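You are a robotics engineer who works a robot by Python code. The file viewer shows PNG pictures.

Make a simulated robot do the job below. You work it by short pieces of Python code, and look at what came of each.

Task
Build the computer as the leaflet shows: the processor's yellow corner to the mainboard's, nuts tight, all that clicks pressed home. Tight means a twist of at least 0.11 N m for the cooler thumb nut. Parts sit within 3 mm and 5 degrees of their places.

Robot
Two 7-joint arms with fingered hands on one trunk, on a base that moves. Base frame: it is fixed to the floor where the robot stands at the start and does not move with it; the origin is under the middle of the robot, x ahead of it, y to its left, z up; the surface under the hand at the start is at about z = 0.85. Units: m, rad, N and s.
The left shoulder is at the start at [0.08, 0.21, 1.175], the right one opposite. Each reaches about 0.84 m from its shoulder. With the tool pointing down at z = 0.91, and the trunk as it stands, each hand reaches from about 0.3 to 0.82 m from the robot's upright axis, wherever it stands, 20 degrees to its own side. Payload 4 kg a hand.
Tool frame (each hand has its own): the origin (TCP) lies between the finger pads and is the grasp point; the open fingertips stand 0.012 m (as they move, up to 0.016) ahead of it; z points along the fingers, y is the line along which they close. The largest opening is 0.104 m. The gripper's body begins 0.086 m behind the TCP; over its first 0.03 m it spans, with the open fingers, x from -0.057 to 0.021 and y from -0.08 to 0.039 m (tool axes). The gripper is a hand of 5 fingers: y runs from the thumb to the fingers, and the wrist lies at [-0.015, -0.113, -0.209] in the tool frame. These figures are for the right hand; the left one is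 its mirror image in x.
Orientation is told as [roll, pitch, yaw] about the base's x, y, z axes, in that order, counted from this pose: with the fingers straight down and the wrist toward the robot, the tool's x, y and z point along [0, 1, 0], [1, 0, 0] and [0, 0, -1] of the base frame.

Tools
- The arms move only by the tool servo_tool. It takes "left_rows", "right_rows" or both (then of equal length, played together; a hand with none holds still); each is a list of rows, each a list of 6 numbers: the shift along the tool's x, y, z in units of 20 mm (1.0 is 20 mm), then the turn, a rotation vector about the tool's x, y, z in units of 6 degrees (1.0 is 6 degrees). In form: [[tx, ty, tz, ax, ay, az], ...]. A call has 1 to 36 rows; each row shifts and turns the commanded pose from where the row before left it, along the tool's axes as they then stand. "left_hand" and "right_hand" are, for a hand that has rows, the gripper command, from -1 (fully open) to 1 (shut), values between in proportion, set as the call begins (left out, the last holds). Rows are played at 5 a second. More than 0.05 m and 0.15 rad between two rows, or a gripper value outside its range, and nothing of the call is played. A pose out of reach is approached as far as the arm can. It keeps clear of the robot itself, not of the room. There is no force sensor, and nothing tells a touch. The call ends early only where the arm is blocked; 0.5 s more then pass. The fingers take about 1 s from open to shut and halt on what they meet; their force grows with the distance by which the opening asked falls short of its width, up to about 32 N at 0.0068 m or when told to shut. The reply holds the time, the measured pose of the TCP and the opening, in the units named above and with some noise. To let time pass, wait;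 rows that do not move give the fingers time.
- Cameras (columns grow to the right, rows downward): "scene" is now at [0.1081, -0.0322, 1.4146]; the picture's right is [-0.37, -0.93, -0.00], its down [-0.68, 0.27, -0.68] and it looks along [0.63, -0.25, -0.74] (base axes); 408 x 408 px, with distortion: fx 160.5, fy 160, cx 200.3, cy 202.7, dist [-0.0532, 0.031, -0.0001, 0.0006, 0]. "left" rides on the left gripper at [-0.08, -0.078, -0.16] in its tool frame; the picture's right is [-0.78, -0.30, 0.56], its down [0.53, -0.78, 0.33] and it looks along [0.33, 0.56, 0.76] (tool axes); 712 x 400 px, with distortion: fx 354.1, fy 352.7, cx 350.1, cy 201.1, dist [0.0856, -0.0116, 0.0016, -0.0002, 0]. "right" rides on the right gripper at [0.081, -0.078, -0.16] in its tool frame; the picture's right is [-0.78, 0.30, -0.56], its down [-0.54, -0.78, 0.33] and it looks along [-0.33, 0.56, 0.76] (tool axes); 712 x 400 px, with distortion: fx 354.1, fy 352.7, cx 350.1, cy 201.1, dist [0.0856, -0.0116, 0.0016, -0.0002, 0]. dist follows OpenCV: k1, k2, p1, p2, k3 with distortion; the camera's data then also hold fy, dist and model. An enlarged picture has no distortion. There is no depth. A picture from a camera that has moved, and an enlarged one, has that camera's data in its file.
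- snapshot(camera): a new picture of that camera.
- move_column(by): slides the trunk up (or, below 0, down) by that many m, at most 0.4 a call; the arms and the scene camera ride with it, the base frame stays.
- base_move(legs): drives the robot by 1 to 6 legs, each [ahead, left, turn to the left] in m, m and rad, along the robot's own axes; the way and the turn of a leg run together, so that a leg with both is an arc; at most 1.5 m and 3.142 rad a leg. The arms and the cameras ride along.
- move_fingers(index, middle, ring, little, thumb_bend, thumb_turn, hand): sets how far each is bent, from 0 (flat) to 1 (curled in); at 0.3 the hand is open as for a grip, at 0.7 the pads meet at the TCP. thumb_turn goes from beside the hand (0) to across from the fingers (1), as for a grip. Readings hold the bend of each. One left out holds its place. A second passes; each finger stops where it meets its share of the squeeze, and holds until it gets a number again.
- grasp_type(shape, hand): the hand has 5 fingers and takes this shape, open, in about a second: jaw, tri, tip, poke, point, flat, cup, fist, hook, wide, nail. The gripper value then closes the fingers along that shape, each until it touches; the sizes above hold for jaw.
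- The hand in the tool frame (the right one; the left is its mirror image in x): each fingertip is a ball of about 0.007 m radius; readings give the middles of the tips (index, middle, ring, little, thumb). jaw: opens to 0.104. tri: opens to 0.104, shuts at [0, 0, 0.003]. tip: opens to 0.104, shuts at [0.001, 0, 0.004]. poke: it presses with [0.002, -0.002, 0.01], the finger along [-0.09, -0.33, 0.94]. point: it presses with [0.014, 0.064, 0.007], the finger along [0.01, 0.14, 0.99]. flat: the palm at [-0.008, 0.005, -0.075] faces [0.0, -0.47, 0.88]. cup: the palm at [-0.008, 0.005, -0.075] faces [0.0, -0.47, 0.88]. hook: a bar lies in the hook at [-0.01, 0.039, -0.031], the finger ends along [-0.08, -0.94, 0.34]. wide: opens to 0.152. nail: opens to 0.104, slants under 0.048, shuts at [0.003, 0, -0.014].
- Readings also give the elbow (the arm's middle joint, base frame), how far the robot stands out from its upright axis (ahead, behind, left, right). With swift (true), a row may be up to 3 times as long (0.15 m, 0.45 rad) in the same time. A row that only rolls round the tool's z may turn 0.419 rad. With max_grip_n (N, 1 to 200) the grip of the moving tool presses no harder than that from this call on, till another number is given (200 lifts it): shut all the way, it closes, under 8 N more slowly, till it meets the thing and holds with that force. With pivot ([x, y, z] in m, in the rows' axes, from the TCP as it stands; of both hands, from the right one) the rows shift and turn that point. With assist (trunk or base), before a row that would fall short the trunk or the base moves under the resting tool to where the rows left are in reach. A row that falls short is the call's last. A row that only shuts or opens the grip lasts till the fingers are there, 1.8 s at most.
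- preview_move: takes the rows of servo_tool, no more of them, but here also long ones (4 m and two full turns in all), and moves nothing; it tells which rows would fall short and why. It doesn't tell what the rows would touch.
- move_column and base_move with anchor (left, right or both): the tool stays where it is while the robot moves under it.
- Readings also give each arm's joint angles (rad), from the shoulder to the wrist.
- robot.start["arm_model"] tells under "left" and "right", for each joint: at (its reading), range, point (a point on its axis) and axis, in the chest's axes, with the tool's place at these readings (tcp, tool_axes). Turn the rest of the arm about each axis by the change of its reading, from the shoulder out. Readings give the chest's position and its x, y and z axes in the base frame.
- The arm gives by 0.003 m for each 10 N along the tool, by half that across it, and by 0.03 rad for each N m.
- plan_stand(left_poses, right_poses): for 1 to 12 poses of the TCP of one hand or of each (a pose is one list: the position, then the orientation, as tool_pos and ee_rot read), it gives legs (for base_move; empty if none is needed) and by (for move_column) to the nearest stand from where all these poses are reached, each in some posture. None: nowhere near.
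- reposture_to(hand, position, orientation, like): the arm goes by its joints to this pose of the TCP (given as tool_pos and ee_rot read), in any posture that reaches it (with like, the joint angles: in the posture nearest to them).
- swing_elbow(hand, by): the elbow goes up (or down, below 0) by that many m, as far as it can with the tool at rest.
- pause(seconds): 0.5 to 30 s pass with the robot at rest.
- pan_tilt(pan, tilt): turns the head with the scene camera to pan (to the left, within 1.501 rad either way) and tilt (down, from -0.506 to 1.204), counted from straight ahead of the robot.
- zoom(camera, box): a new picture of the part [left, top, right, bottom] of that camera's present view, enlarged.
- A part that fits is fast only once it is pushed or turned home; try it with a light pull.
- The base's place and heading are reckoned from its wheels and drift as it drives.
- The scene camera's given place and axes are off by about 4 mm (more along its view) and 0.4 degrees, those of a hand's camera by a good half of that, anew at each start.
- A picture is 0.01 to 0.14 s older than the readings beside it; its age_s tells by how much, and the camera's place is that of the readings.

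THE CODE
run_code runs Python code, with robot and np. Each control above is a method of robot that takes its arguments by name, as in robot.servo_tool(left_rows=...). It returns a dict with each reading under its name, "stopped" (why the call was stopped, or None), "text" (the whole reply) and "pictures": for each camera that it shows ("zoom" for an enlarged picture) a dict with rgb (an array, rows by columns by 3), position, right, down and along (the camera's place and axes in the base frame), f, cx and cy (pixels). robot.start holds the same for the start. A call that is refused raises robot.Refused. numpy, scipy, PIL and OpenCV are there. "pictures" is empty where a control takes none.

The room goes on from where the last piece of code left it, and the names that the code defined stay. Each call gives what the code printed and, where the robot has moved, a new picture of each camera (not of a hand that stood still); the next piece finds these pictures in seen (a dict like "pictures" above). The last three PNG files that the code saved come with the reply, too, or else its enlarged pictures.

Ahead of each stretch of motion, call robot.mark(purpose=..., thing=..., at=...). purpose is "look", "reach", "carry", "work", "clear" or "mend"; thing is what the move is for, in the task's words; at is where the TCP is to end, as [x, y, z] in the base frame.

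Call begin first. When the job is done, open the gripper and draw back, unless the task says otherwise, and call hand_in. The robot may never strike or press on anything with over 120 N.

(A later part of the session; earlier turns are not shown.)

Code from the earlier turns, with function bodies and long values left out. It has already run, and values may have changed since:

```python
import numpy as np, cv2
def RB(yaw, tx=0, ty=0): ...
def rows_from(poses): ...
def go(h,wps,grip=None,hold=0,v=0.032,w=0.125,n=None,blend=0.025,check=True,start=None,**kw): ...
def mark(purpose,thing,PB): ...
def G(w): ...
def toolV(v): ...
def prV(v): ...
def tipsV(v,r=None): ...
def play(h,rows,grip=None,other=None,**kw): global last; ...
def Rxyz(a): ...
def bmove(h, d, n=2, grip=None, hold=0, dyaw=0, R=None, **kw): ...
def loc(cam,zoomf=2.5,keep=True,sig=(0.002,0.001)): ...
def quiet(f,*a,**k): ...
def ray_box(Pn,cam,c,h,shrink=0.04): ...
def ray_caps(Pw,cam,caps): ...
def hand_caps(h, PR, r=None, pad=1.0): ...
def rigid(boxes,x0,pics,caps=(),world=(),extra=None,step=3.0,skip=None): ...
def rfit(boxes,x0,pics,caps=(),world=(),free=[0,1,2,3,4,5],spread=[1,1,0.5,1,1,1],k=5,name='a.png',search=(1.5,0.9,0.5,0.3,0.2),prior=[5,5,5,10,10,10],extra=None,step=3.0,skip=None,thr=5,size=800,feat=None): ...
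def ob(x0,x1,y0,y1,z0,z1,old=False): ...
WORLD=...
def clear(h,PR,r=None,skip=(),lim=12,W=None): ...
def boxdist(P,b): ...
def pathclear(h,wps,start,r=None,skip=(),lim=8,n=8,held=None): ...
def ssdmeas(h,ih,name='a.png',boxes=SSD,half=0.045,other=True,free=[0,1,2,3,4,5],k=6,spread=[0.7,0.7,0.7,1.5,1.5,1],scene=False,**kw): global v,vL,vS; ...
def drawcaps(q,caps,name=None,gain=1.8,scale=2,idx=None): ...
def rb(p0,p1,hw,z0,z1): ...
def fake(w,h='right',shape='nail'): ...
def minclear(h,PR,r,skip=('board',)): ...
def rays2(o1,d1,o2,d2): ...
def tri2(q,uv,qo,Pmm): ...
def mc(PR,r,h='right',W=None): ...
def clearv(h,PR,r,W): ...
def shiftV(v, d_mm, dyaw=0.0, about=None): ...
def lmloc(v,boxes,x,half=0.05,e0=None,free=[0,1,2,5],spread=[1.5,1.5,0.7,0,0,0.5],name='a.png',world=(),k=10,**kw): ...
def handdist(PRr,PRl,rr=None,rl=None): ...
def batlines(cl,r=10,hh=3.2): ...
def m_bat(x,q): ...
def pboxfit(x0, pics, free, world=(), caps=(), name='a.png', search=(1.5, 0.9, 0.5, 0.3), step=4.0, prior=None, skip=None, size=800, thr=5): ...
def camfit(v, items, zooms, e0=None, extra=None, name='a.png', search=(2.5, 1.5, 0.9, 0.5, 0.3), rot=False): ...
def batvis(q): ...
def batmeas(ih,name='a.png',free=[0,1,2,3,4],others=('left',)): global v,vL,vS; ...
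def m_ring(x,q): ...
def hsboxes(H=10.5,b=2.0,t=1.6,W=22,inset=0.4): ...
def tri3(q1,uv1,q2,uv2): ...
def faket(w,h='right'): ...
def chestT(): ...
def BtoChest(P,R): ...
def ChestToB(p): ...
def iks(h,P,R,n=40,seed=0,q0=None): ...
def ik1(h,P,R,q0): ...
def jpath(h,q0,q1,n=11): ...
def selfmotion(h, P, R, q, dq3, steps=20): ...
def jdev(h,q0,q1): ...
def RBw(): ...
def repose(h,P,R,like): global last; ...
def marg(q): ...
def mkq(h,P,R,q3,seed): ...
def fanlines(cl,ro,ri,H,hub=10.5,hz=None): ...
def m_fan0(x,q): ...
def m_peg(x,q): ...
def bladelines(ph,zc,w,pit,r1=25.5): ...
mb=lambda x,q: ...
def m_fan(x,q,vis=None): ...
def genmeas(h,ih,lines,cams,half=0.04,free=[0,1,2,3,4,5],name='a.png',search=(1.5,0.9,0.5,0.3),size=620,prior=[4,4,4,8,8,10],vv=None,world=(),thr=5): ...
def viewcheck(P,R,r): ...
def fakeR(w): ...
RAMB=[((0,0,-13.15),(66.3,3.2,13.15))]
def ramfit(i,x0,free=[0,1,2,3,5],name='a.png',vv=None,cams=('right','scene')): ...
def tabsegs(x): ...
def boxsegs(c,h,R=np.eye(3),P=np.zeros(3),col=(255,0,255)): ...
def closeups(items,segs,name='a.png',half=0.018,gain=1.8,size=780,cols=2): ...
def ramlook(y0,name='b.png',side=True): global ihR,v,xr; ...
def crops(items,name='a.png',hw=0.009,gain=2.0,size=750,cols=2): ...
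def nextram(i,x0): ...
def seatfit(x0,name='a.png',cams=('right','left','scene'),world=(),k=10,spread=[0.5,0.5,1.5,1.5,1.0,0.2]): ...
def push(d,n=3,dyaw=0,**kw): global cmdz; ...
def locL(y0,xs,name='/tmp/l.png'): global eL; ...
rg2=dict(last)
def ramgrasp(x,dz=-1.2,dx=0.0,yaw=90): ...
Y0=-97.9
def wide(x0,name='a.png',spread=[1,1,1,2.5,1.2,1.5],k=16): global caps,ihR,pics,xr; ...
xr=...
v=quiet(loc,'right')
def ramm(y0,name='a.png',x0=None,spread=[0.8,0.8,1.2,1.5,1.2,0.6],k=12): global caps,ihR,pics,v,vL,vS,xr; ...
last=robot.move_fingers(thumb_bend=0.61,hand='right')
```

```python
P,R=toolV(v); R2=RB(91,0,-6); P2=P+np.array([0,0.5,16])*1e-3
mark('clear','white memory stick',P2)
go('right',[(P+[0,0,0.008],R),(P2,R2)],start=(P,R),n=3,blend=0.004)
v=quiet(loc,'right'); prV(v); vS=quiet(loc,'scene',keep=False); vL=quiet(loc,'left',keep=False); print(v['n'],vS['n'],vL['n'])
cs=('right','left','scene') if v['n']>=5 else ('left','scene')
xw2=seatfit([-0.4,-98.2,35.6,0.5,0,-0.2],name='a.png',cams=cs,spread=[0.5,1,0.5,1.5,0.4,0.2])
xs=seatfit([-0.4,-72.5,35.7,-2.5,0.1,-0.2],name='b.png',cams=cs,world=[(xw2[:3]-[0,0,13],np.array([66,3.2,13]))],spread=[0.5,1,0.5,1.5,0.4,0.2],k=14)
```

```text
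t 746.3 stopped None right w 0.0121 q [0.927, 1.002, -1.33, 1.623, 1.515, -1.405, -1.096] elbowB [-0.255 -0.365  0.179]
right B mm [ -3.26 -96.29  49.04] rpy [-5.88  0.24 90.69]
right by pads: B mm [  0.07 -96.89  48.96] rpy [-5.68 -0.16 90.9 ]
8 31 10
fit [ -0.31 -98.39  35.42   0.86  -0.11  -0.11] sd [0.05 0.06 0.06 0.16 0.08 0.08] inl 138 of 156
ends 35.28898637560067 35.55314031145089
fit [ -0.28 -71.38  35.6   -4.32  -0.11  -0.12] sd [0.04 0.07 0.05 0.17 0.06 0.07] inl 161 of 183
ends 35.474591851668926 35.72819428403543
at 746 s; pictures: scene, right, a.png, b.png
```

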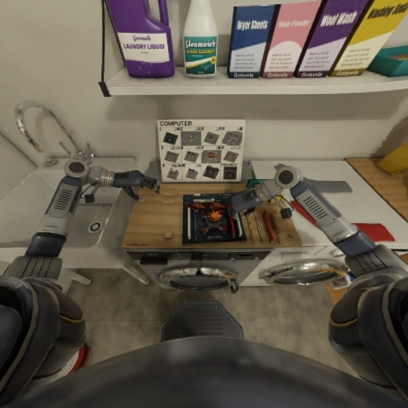

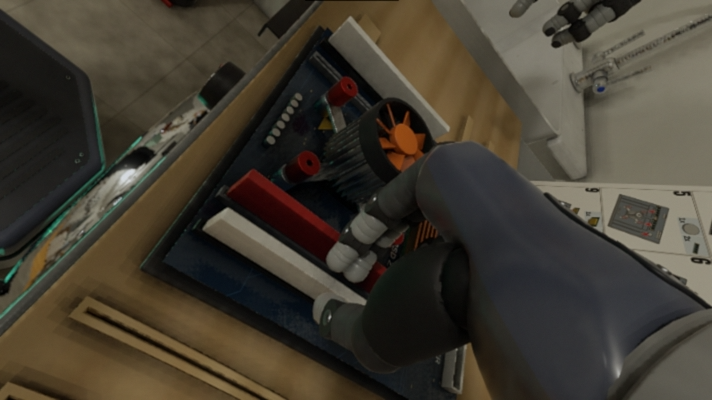

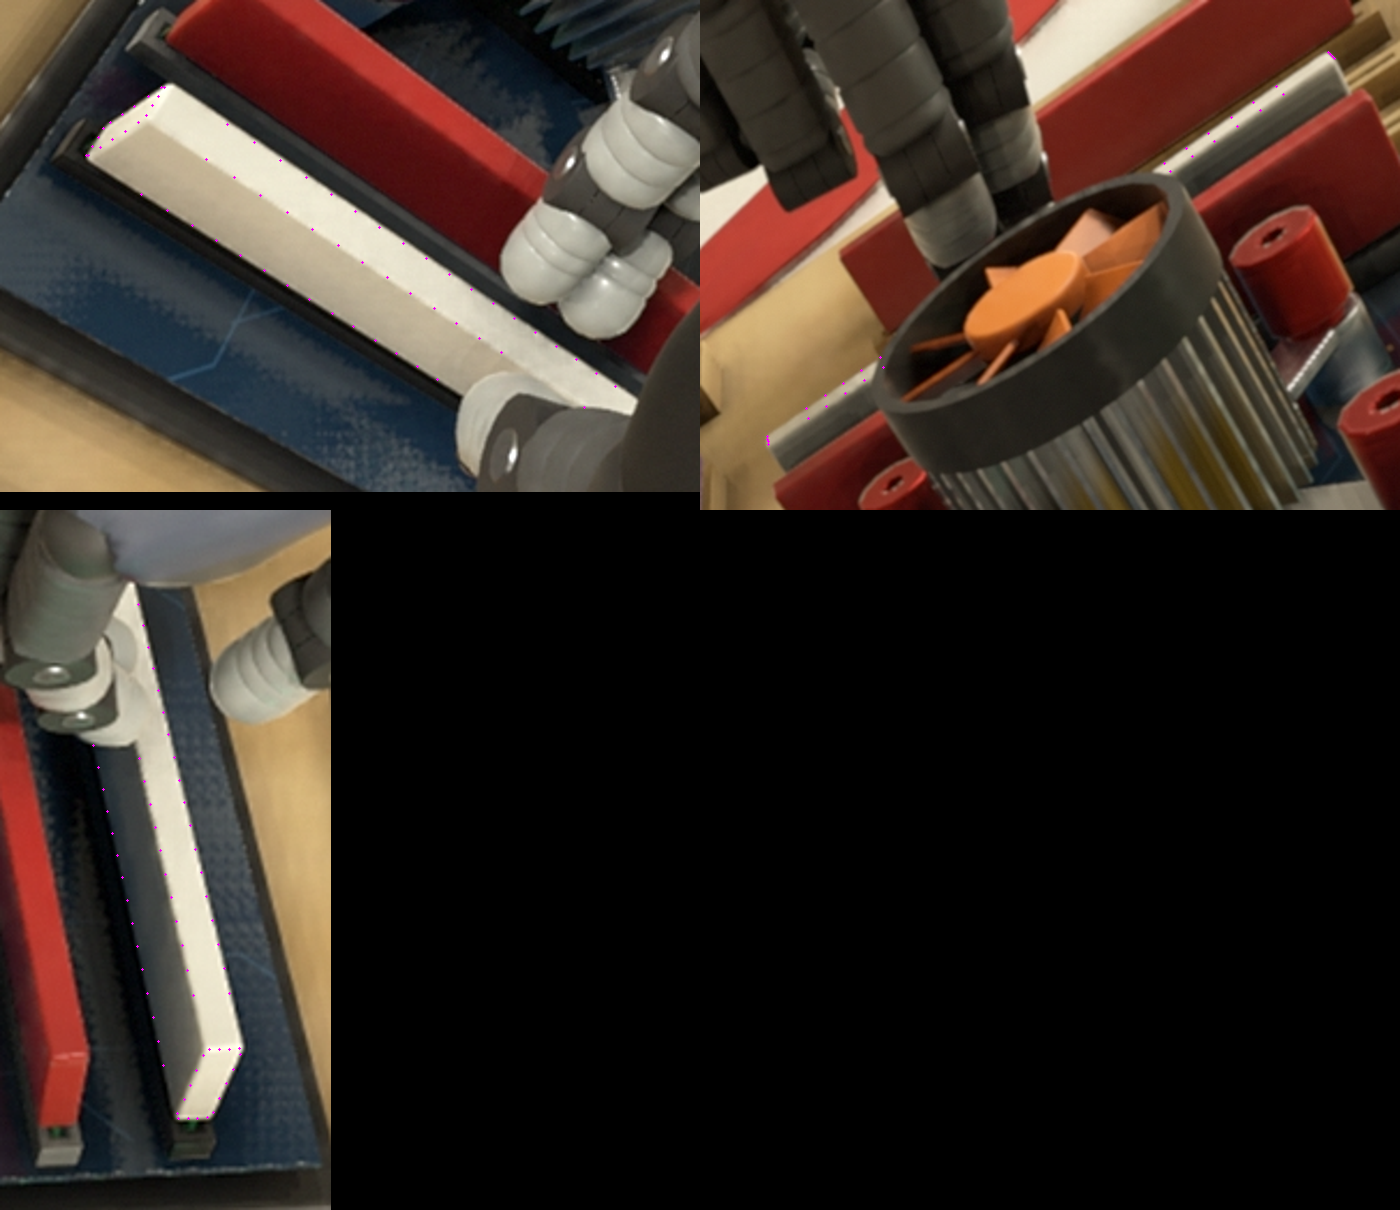

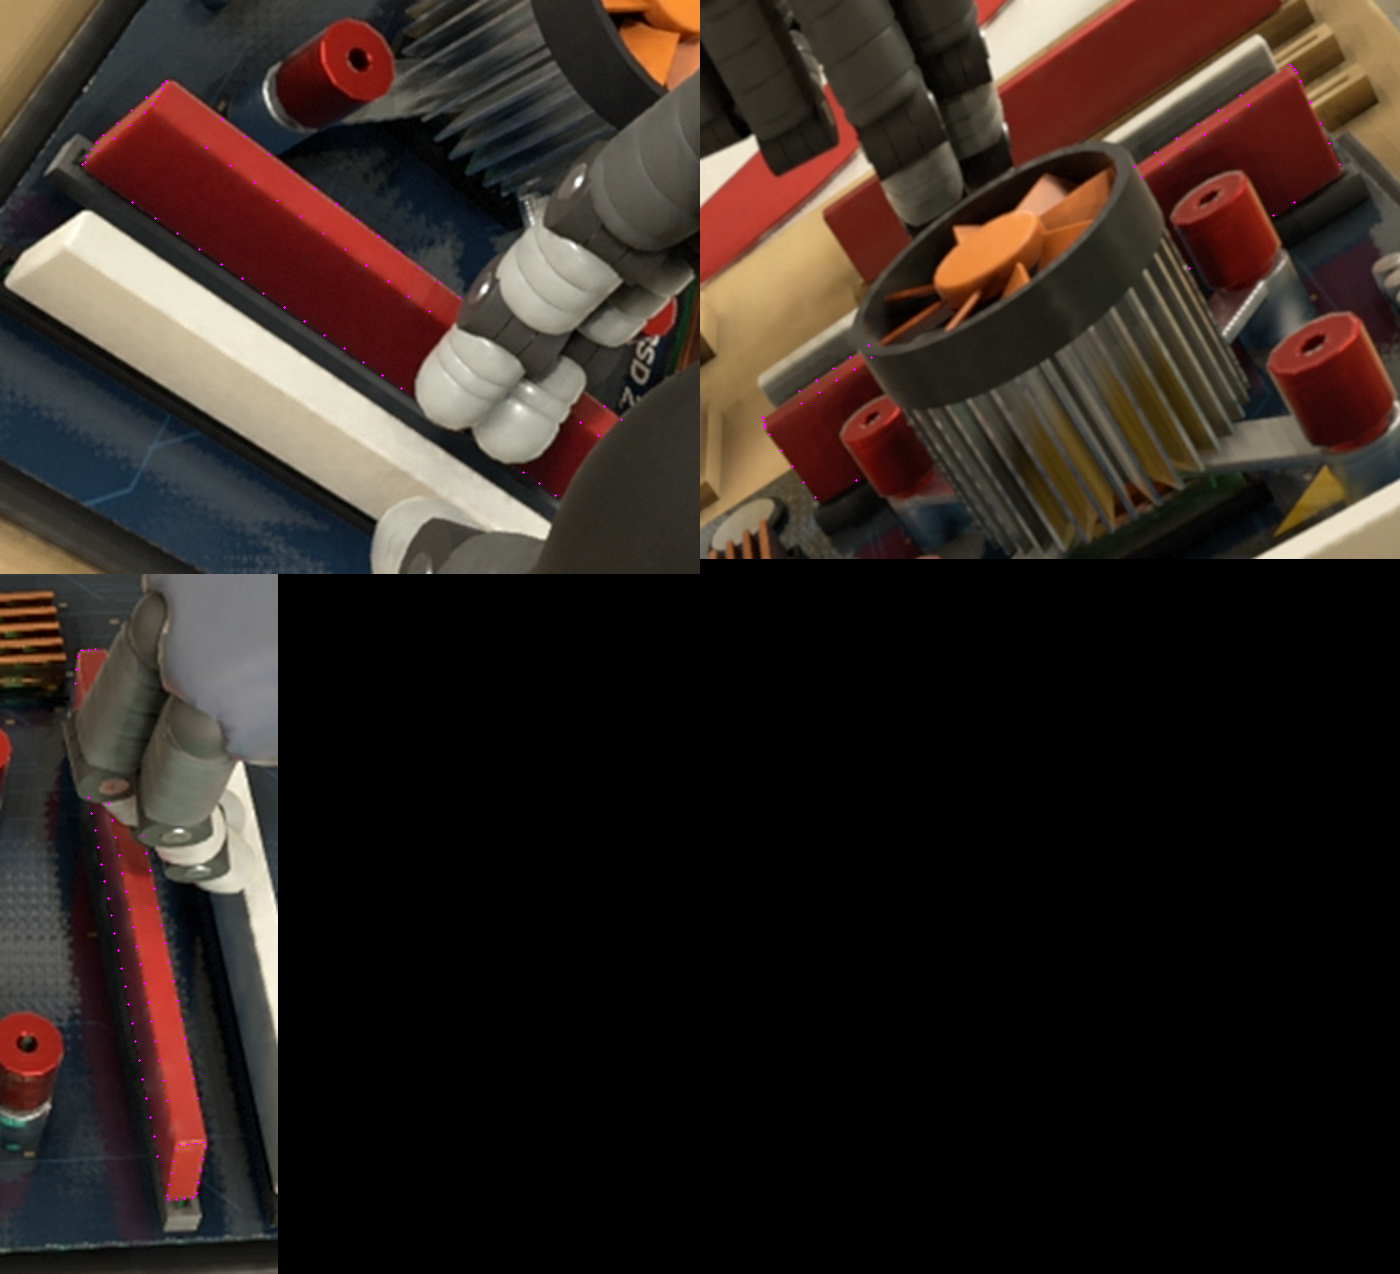

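```python
WORLD['seat-98']=[np.array([-0.3,-98.2,21.4]),np.array([66.4,3.3,14.1]),0.0]
WORLD['seat-74']=[np.array([-0.3,-71.6,21.5]),np.array([66.4,3.3,14.1]),0.0]
print(last['right_fingertips'])
for roll in (0,6,10):
  for x in (25,35,45,55):
    R=RB(90,roll,0); tips=np.array(last['right_fingertips'])[[0,1,4]]
    mid=(R@tips[1])*1e3
    o=[]
    for yb in (-60,-65.2):
        P=np.array([x,yb-mid[1],38.3-mid[2]])*1e-3
        o.append(clear('right',(P,R),last,lim=7))
    print(roll,x,np.round(P*1e3,1),np.round((P+tips@R.T)*1e3,1)[:,1:].tolist(),o)
```

```text
[[0.0024, 0.0078, 0.0023], [-0.0082, 0.0077, 0.0031], [-0.0255, -0.0045, -0.0647], [-0.0357, -0.0054, -0.0698], [-0.0006, -0.0192, 0.0018]]
0 25 [ 25.  -72.9  41.4] [[-65.1, 39.1], [-65.2, 38.3], [-92.1, 39.6]] [['cooler:mid_prox 6.7', 'nut1-1:mid_tip 5.8', 'seat-74:mid_tip 1.4', 'seat-98:th_tip 0.5'], ['seat-74:mid_tip -3.2', 'seat-98:th_tip -3.5']]
0 35 [ 35.  -72.9  41.4] [[-65.1, 39.1], [-65.2, 38.3], [-92.1, 39.6]] [['nut1-1:mid_tip 5.0', 'seat-74:mid_tip 1.4', 'seat-98:th_tip 0.5'], ['seat-74:mid_tip -3.2', 'seat-98:th_tip -3.5']]
0 45 [ 45.  -72.9  41.4] [[-65.1, 39.1], [-65.2, 38.3], [-92.1, 39.6]] [['nut1-1:idx_tip 5.4', 'seat-74:mid_tip 1.4', 'seat-98:th_tip 0.5'], ['seat-74:mid_tip -3.2', 'seat-98:th_tip -3.5']]
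0 55 [ 55.  -72.9  41.4] [[-65.1, 39.1], [-65.2, 38.3], [-92.1, 39.6]] [['seat-74:mid_tip 1.4', 'seat-98:th_tip 0.5'], ['seat-74:mid_tip -3.2', 'seat-98:th_tip -3.5']]
6 25 [ 25.  -72.5  42.2] [[-65.0, 39.1], [-65.2, 38.3], [-91.8, 42.4]] [['cooler:idx_prox 3.9', 'nut1-1:mid_tip 5.2', 'seat-74:mid_tip 1.4', 'seat-98:th_tip 2.3'], ['seat-74:mid_tip -3.2', 'seat-98:th_tip -0.9']]
6 35 [ 35.  -72.5  42.2] [[-65.0, 39.1], [-65.2, 38.3], [-91.8, 42.4]] [['nut1-1:mid_tip 4.4', 'seat-74:mid_tip 1.4', 'seat-98:th_tip 2.3'], ['seat-74:mid_tip -3.2', 'seat-98:th_tip -0.9']]
6 45 [ 45.  -72.5  42.2] [[-65.0, 39.1], [-65.2, 38.3], [-91.8, 42.4]] [['nut1-1:idx_tip 4.8', 'seat-74:mid_tip 1.4', 'seat-98:th_tip 2.3'], ['seat-74:mid_tip -3.2', 'seat-98:th_tip -0.9']]
6 55 [ 55.  -72.5  42.2] [[-65.0, 39.1], [-65.2, 38.3], [-91.8, 42.4]] [['seat-74:mid_tip 1.4', 'seat-98:th_tip 2.3'], ['seat-74:mid_tip -3.2', 'seat-98:th_tip -0.9']]
10 25 [ 25.  -72.2  42.7] [[-65.0, 39.1], [-65.2, 38.3], [-91.5, 44.3]] [['cooler:idx_prox 1.2', 'nut1-1:mid_tip 4.7', 'seat-74:mid_tip 1.4', 'seat-98:th_tip 3.8'], ['cooler:idx_prox 5.6', 'seat-74:mid_tip -3.2', 'seat-98:th_tip 0.9']]
10 35 [ 35.  -72.2  42.7] [[-65.0, 39.1], [-65.2, 38.3], [-91.5, 44.3]] [['cooler:idx_prox 6.9', 'nut1-1:mid_tip 4.0', 'seat-74:mid_tip 1.4', 'seat-98:th_tip 3.8'], ['seat-74:mid_tip -3.2', 'seat-98:th_tip 0.9']]
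10 45 [ 45.  -72.2  42.7] [[-65.0, 39.1], [-65.2, 38.3], [-91.5, 44.3]] [['nut1-1:idx_tip 4.3', 'seat-74:mid_tip 1.4', 'seat-98:th_tip 3.8'], ['seat-74:mid_tip -3.2', 'seat-98:th_tip 0.9']]
10 55 [ 55.  -72.2  42.7] [[-65.0, 39.1], [-65.2, 38.3], [-91.5, 44.3]] [['seat-74:mid_tip 1.4', 'seat-98:th_tip 3.8'], ['seat-74:mid_tip -3.2', 'seat-98:th_tip 0.9']]
at 746 s; pictures: none, as the robot has not moved
```

```python
Rn=RB(90,10,0); Pn=np.array([40,-66.5,42.7])*1e-3
wps=[(np.array([30,-76,55])*1e-3,Rn),(Pn+[0,0,0.009],Rn),(Pn,Rn)]
pathclear('right',wps,toolV(v),r=last,lim=6)
mark('mend','red memory stick',Pn)
go('right',wps,start=toolV(v),blend=0.006)
v=quiet(loc,'right'); prV(v); vS=quiet(loc,'scene',keep=False); vL=quiet(loc,'left',keep=False); print(v['n'],vS['n'],vL['n'])
print(np.round(tipsV(v),1))
cs=('right','left','scene') if v['n']>=5 else ('left','scene')
xs=seatfit(xs,name='b.png',cams=cs,spread=[0.5,1,0.5,1.5,0.4,0.2],k=10)
```

```text
(4.2, 'seat-98:th_tip', [40.0, -66.0, 43.0])
    (2.0, 'seat-74:mid_tip', [40.0, -66.0, 43.0])
    (3.9, 'nut1-1:idx_tip', [40.0, -66.0, 43.0])
t 747.7 stopped None right w 0.0121 q [0.611, 1.138, -1.318, 1.388, 1.466, -1.438, -0.939] elbowB [-0.178 -0.328  0.219]
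right B mm [ 38.29 -63.03  42.35] rpy [ 0.05 10.32 90.13]
right by pads: B mm [ 40.15 -65.64  41.8 ] rpy [-0.02 10.26 90.02]
11 28 9
[[ 37.8 -58.4  38.2]
 [ 48.4 -58.6  37.4]
 [ 65.6 -58.5 106.3]
 [ 75.8 -58.5 111.5]
 [ 40.8 -84.8  43.5]]
fit [ -0.24 -71.4   35.57  -4.54   0.02  -0.23] sd [0.05 0.03 0.07 0.12 0.09 0.04] inl 202 of 203
ends 35.59448419953657 35.54478913506558
at 748 s; pictures: scene, right, b.png
```

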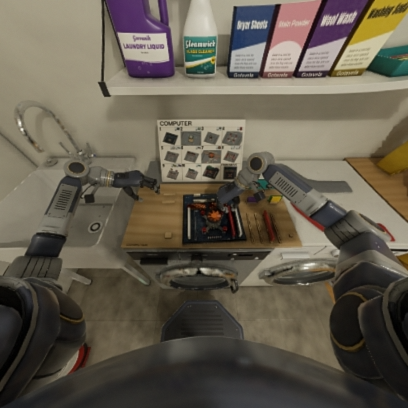

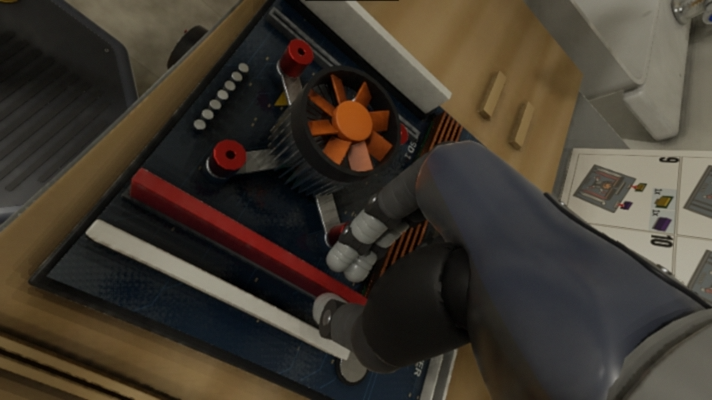

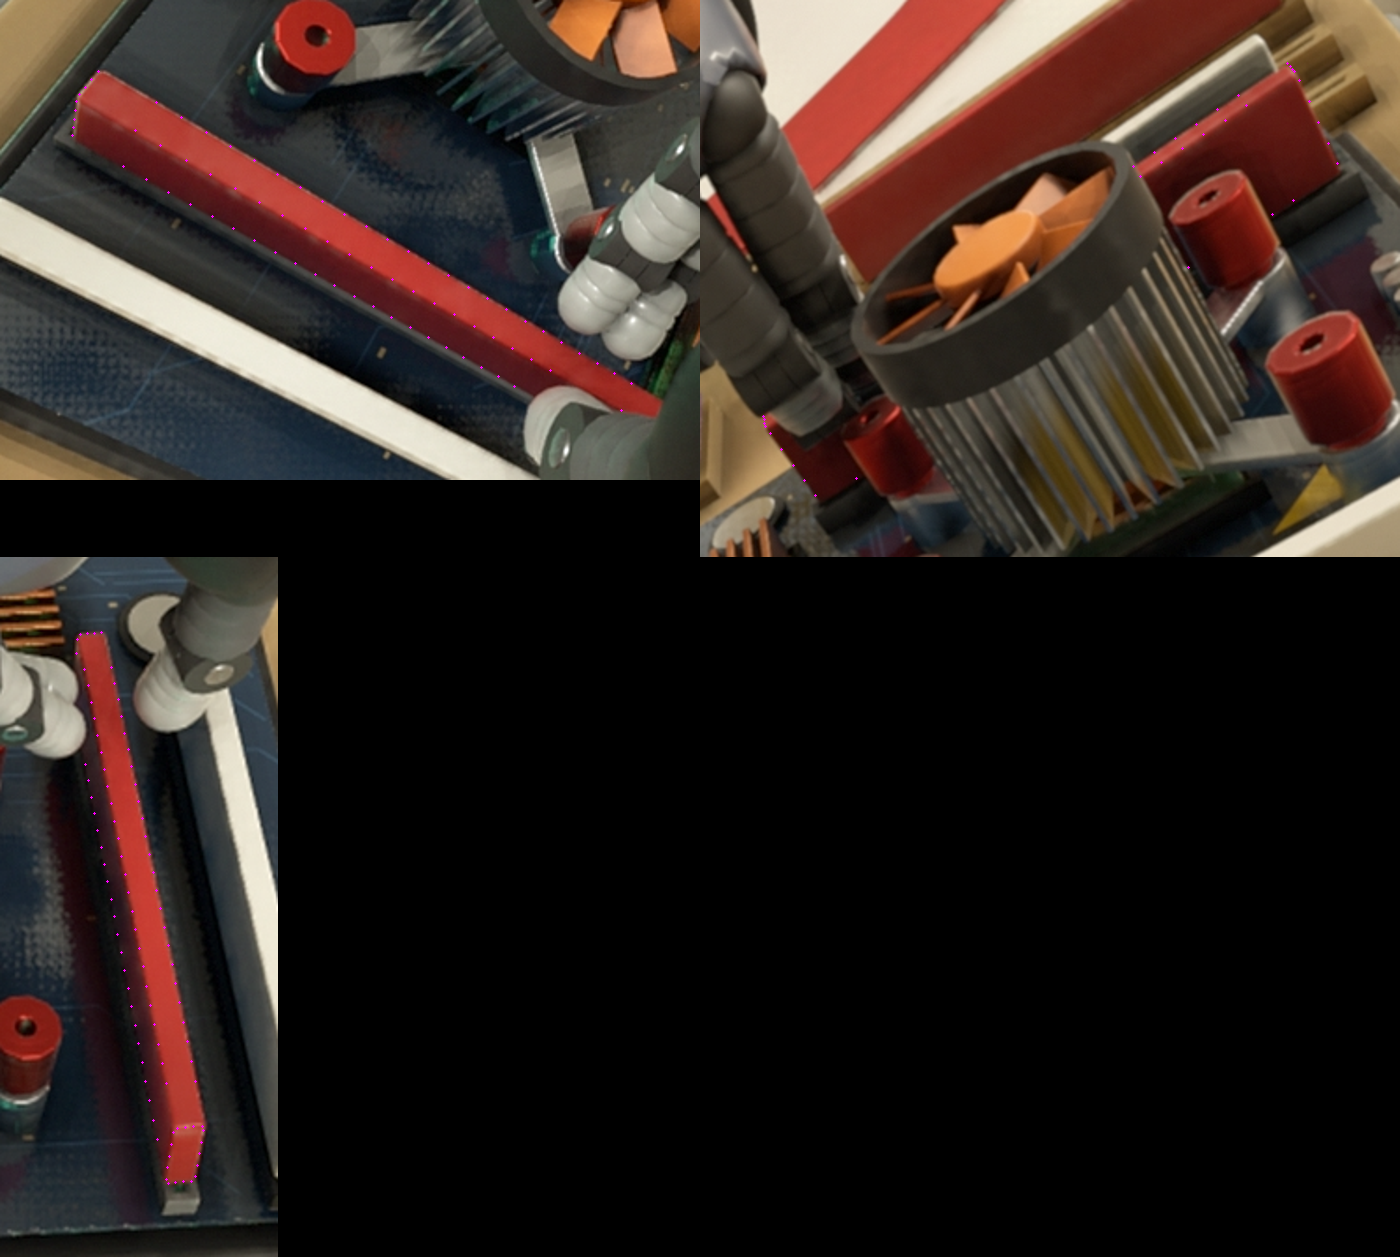

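```python
mark('mend','red memory stick',toolV(v)[0]+[0,-0.006,0])
bmove('right',[0,-6.0,0],n=3)
v=quiet(loc,'right'); prV(v); vS=quiet(loc,'scene',keep=False); vL=quiet(loc,'left',keep=False); print(v['n'],vS['n'],vL['n'])
print(np.round(tipsV(v),1))
cs=('right','left','scene') if v['n']>=5 else ('left','scene')
xs=seatfit([-0.3,-73.3,35.5,-1,0,-0.2],name='b.png',cams=cs,spread=[0.5,1.2,0.5,2,0.4,0.2],k=14)
x3=ramfit(3,[-21,-227.7,20,0,0,-2.9],name='a.png',cams=('scene',),free=[0,1,5])
```

```text
t 748.8 stopped None right w 0.0126 q [0.625, 1.138, -1.314, 1.388, 1.47, -1.447, -0.955] elbowB [-0.18  -0.332  0.215]
right B mm [ 37.58 -69.15  42.57] rpy [ 0.01 10.37 90.16]
right by pads: B mm [ 41.26 -71.17  42.83] rpy [-0.05 10.3  90.11]
12 26 9
[[ 39.7 -62.7  38.1]
 [ 50.  -62.6  38.1]
 [ 66.7 -64.  107.3]
 [ 76.9 -63.9 112.5]
 [ 42.1 -90.8  43.6]]
fit [ -0.16 -72.84  35.51  -2.     0.08  -0.29] sd [0.05 0.03 0.08 0.12 0.1  0.04] inl 196 of 202
ends 35.60374118041816 35.4163361147374
fit [ -21.02 -226.35   20.      0.      0.     -2.52] sd [0.11 0.05 0.07] inl 78 of 99
at 749 s; pictures: scene, right, b.png, a.png
```

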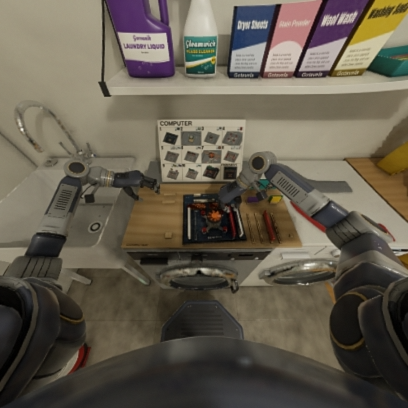

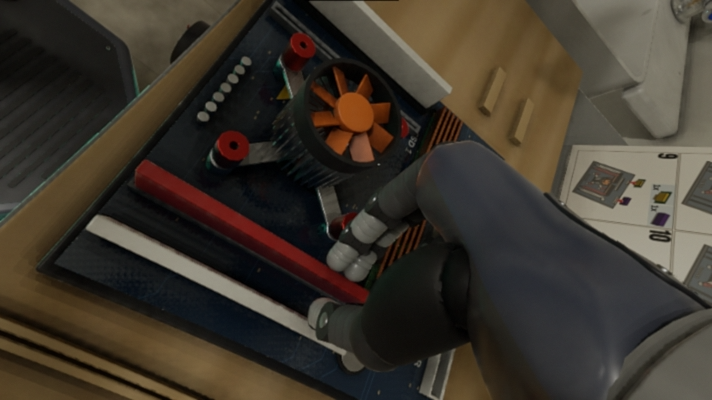

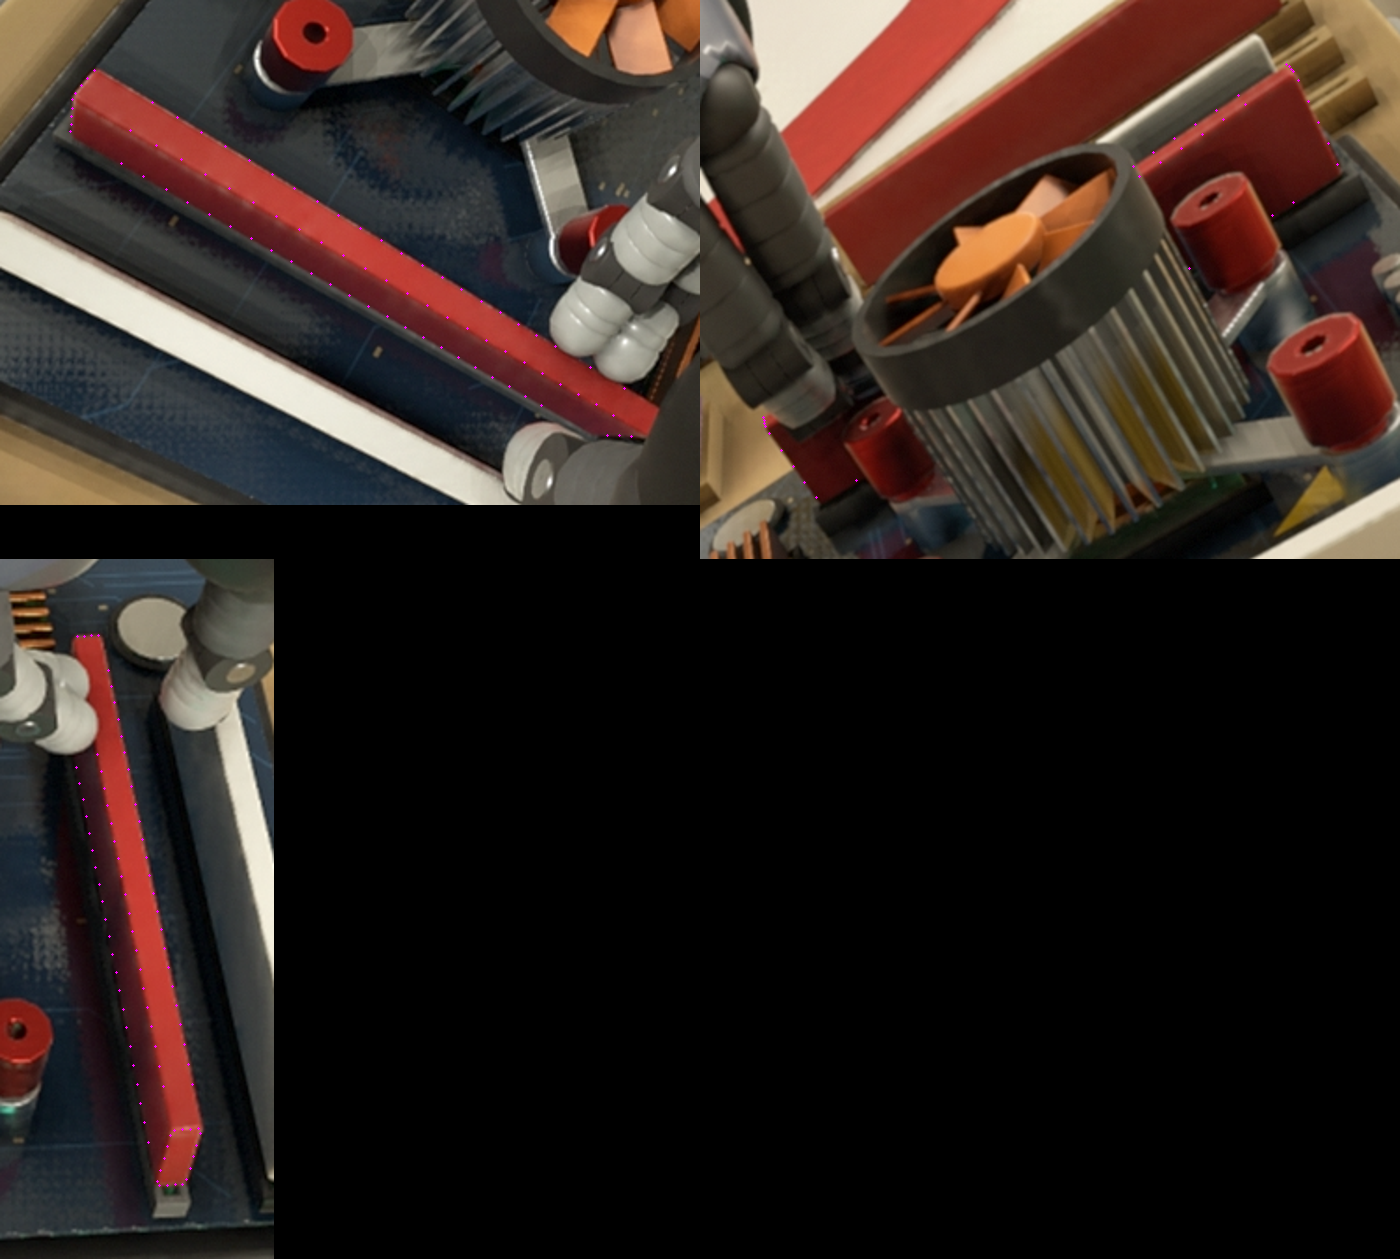

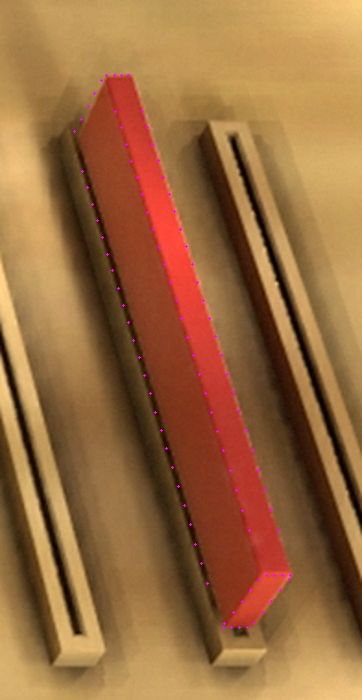

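```python
x3=ramfit(3,[-21,-227.2,20,0,0,-2.9],name='a.png',cams=('scene',),free=[0,1,3,5])
W={k:WORLD[k] for k in ('cooler','nut11','nut-11','seat98')}
for roll in (0,-6,-13):
    for dx in (-10,0,10):
        print(roll,dx,[clear('right',(np.array([dx,y,z])*1e-3,RB(90,roll,0)),r,W=W,lim=12) for r,y,z in ((rg2,74.9,34),(rg2,72.5,34),(faket(0.013),74.9,38))])
```

```text
fit [ -20.83 -226.48   20.     -1.84    0.     -2.83] sd [0.08 0.05 0.15 0.05] inl 99 of 99
0 -10 [['cooler:th_prox 11.3', 'seat98:mid_tip -1.0'], ['cooler:th_mid 9.0', 'seat98:mid_mid 0.7'], ['cooler:th_mid 9.2', 'seat98:idx_tip -3.5']]
0 0 [['cooler:th_mid 10.3', 'seat98:mid_tip -1.0'], ['cooler:th_mid 7.9', 'seat98:mid_mid 0.7'], ['cooler:th_mid 8.2', 'seat98:idx_tip -3.5']]
0 10 [['cooler:th_prox 11.0', 'seat98:mid_tip -1.0'], ['cooler:th_mid 8.8', 'seat98:mid_mid 0.7'], ['cooler:th_mid 9.2', 'seat98:idx_tip -3.5']]
-6 -10 [['cooler:th_prox 5.6', 'seat98:mid_tip 0.4'], ['cooler:th_prox 3.7', 'seat98:mid_tip 2.4'], ['cooler:th_mid 5.3', 'seat98:idx_tip -2.7']]
-6 0 [['cooler:th_prox 4.5', 'seat98:mid_tip 0.4'], ['cooler:th_prox 2.6', 'seat98:mid_tip 2.4'], ['cooler:th_mid 4.2', 'seat98:idx_tip -2.7']]
-6 10 [['cooler:th_prox 5.2', 'seat98:mid_tip 0.4'], ['cooler:th_prox 3.4', 'seat98:mid_tip 2.4'], ['cooler:th_mid 5.4', 'seat98:idx_tip -2.7']]
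-13 -10 [['cooler:th_prox -1.0', 'seat98:mid_tip 1.9'], ['cooler:th_prox -2.9', 'seat98:mid_tip 4.0'], ['cooler:th_prox -0.0', 'seat98:idx_tip -1.9']]
-13 0 [['cooler:th_prox -2.3', 'seat98:mid_tip 1.9'], ['cooler:th_prox -4.2', 'seat98:mid_tip 4.0'], ['cooler:th_prox -0.9', 'seat98:idx_tip -1.9']]
-13 10 [['cooler:th_prox -1.4', 'seat98:mid_tip 1.9'], ['cooler:th_prox -3.3', 'seat98:mid_tip 4.0'], ['cooler:th_prox -0.1', 'seat98:idx_tip -1.9']]
at 749 s; pictures: a.png
```

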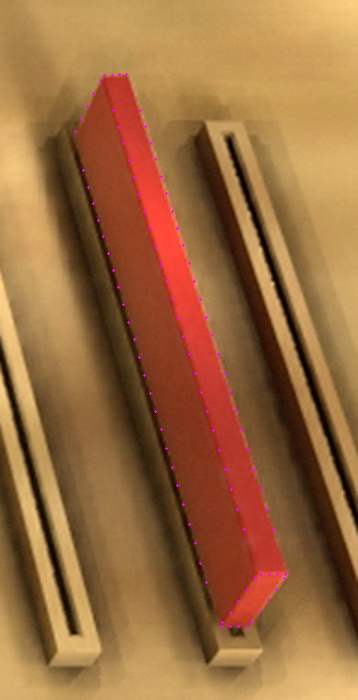

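```python
mark('mend','red memory stick',toolV(v)[0]+[0,-0.0013,0])
P,R=toolV(v)
rows=rows_from([(P,R),(P+[0,-0.0013,0],R),(P+[0,-0.0013,0],R),(P+[0,0.0005,0.005],R)]); play('right',[list(map(float,r)) for r in rows])
P=P+[0,0.0005,0.005]
def ramgrasp(x,dz=-0.7,dx=0.0,yaw=90):
    Rg=RB(yaw+x[5],-1,0); return np.array(x[:3])*1e-3+Rg@np.array([0,-0.8e-3,0])+Rxyz([0,0,x[5]])@np.array([dx*1e-3,0,dz*1e-3]),Rg
WORLD['seat-74']=[np.array([-0.3,-73.6,21.5]),np.array([66.4,3.3,14.1]),0.0]
Pg,Rg=ramgrasp(x3); Pc=Pg+np.array([0.8,0.0,0.8])*1e-3
wps=[(P+[0,0,0.014],R),(np.array([20,-125,64])*1e-3,RB(89,3,0)),(Pc+[0,0.004,0.032],Rg),(Pc,Rg)]
pathclear('right',wps,(P,R),r=faket(0.016),skip=('ram3',))
mark('reach','red memory stick',Pg)
go('right',wps,start=(P,R),blend=0.012,grip=G(0.016),max_grip_n=14)
v=quiet(loc,'right'); prV(v); print(v['n']); vS=quiet(loc,'scene',keep=False); vL=quiet(loc,'left',keep=False)
if v['n']<5: v=lmloc(v,RAMB,x3,half=0.07,step=4,k=14,spread=[2,1.5,1.5,0,0,0.3],name='/tmp/l.png')
x3b=ramfit(3,x3,name='a.png')
print((ramgrasp(x3b)[0]-toolV(v)[0])*1e3, last['right_fingertips'])
xs=seatfit([-0.3,-73.8,35.5,0,0,-0.2],name='b.png',cams=('left','scene'),spread=[0.5,1.2,0.5,2,0.4,0.2],k=10)
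xw2=seatfit([-0.3,-98.2,35.5,0.5,0,-0.2],name='c.png',cams=('left','scene'),spread=[0.5,1.2,0.5,2,0.4,0.2],k=10)
```

```text
t 750.5 stopped None right w 0.0138 q [0.63, 1.155, -1.326, 1.391, 1.489, -1.44, -0.948] elbowB [-0.18  -0.332  0.224]
right B mm [ 39.36 -69.85  47.13] rpy [-0.13 10.29 89.97]
    (4.3, 'nut1-1:idx_tip', [41.0, -71.0, 48.0])
    (7.3, 'seat-74:th_tip', [41.0, -71.0, 48.0])
    (6.1, 'seat-98:th_tip', [41.0, -71.0, 48.0])
t 752.8 stopped None right w 0.0161 q [1.162, 0.983, -1.302, 1.417, 1.6, -1.597, -1.391] elbowB [-0.313 -0.384  0.177]
right B mm [ -23.93 -225.2    19.64] rpy [-0.   -1.18 87.09]
right by pads: B mm [ -23.93 -225.2    19.64] rpy [-0.   -1.18 87.09]
3
fit [ -23.82 -224.83   21.82   -1.84    0.     -2.69] sd [0.1  0.34 0.73 0.09] inl 65 of 63
right by pads: B mm [ -20.93 -226.85   17.81] rpy [-0.   -1.18 86.94]
fit [ -20.82 -226.45   19.86   -1.85    0.     -2.83] sd [0.05 0.05 0.06 0.12 0.07] inl 117 of 118
[ 0.0796 -0.4011  1.3338] [[0.0086, 0.0153, 0.0049], [-0.0086, 0.0155, 0.0038], [-0.0251, -0.0066, -0.0549], [-0.0372, -0.0087, -0.0623], [-0.0005, -0.0165, 0.0026]]
fit [ -0.17 -73.51  35.76  -0.29   0.1   -0.2 ] sd [0.06 0.06 0.08 0.17 0.09 0.05] inl 134 of 143
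ends 35.88399876486937 35.6415822574022
fit [ -0.56 -95.84  35.79  -6.33  -0.59   0.05] sd [0.12 0.06 0.08 0.15 0.09 0.07] inl 88 of 129
ends 35.10284518587864 36.472167756555585
at 753 s; pictures: scene, right, a.png, b.png, c.png
```

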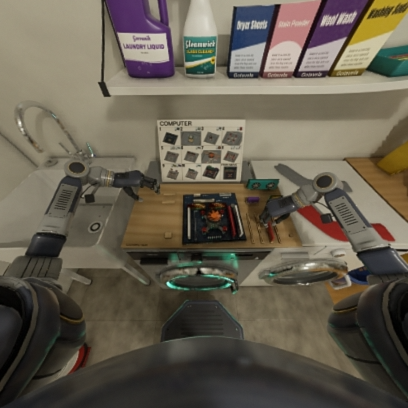

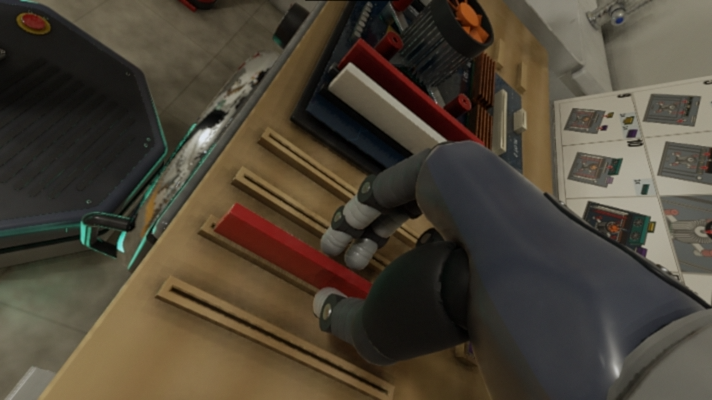

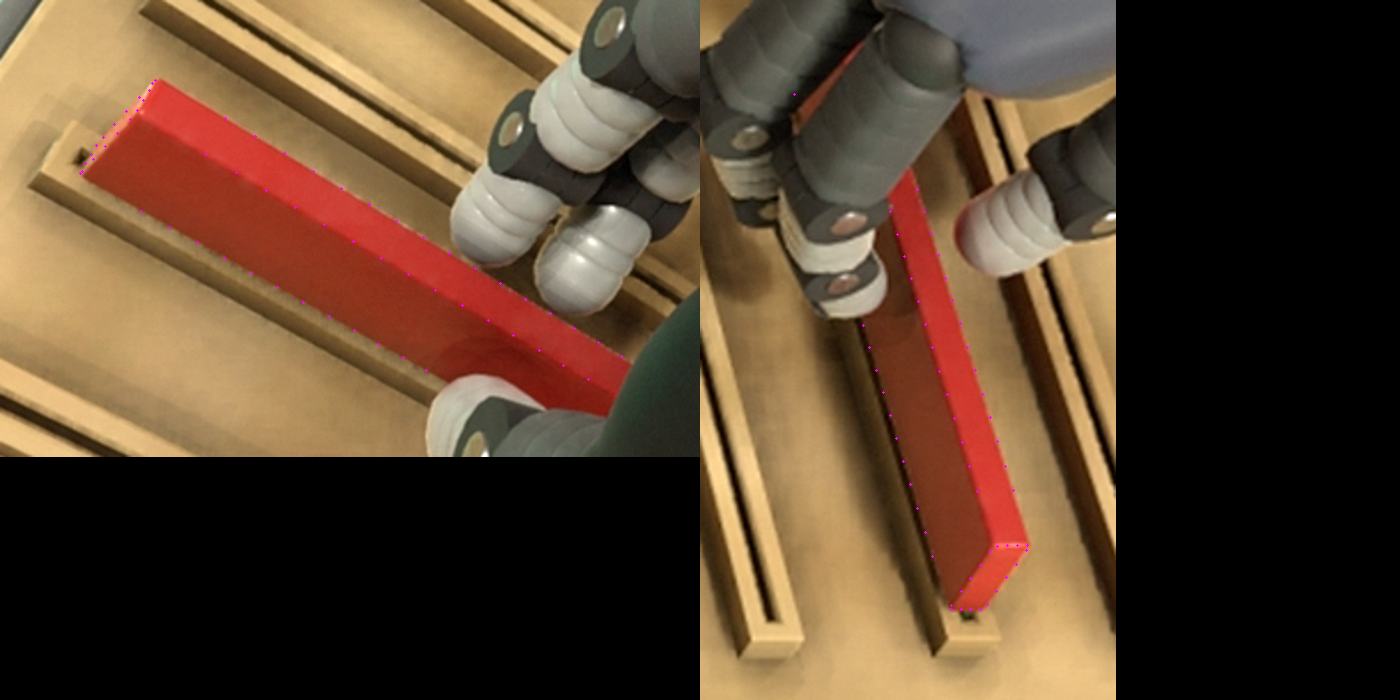

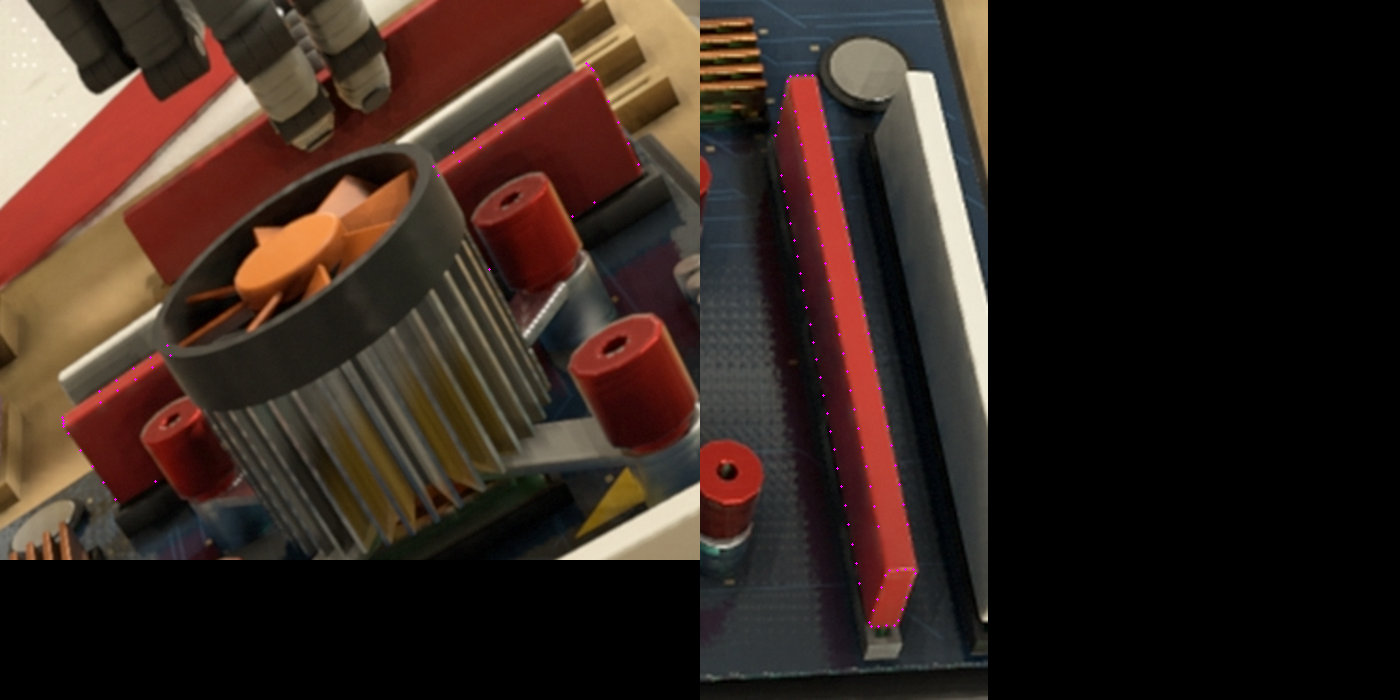

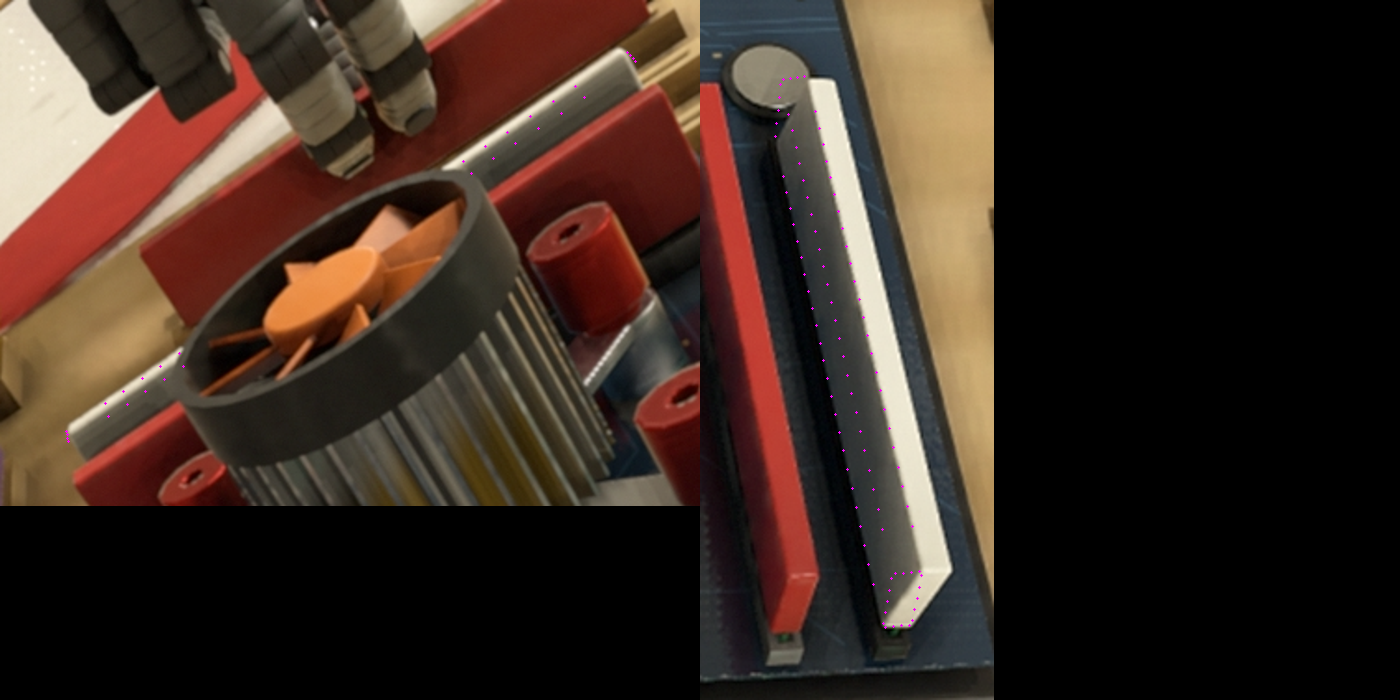

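```python
xw2=seatfit([-0.3,-101,35.5,5,0,-0.2],name='c.png',cams=('left','scene'),spread=[0.5,1.2,0.5,2,0.4,0.2],k=16)
```

```text
fit [  -0.51 -102.38   35.44    8.36   -0.16   -0.09] sd [0.06 0.08 0.07 0.2  0.08 0.06] inl 131 of 133
ends 35.260043383988204 35.62118428700323
at 753 s; pictures: c.png
```

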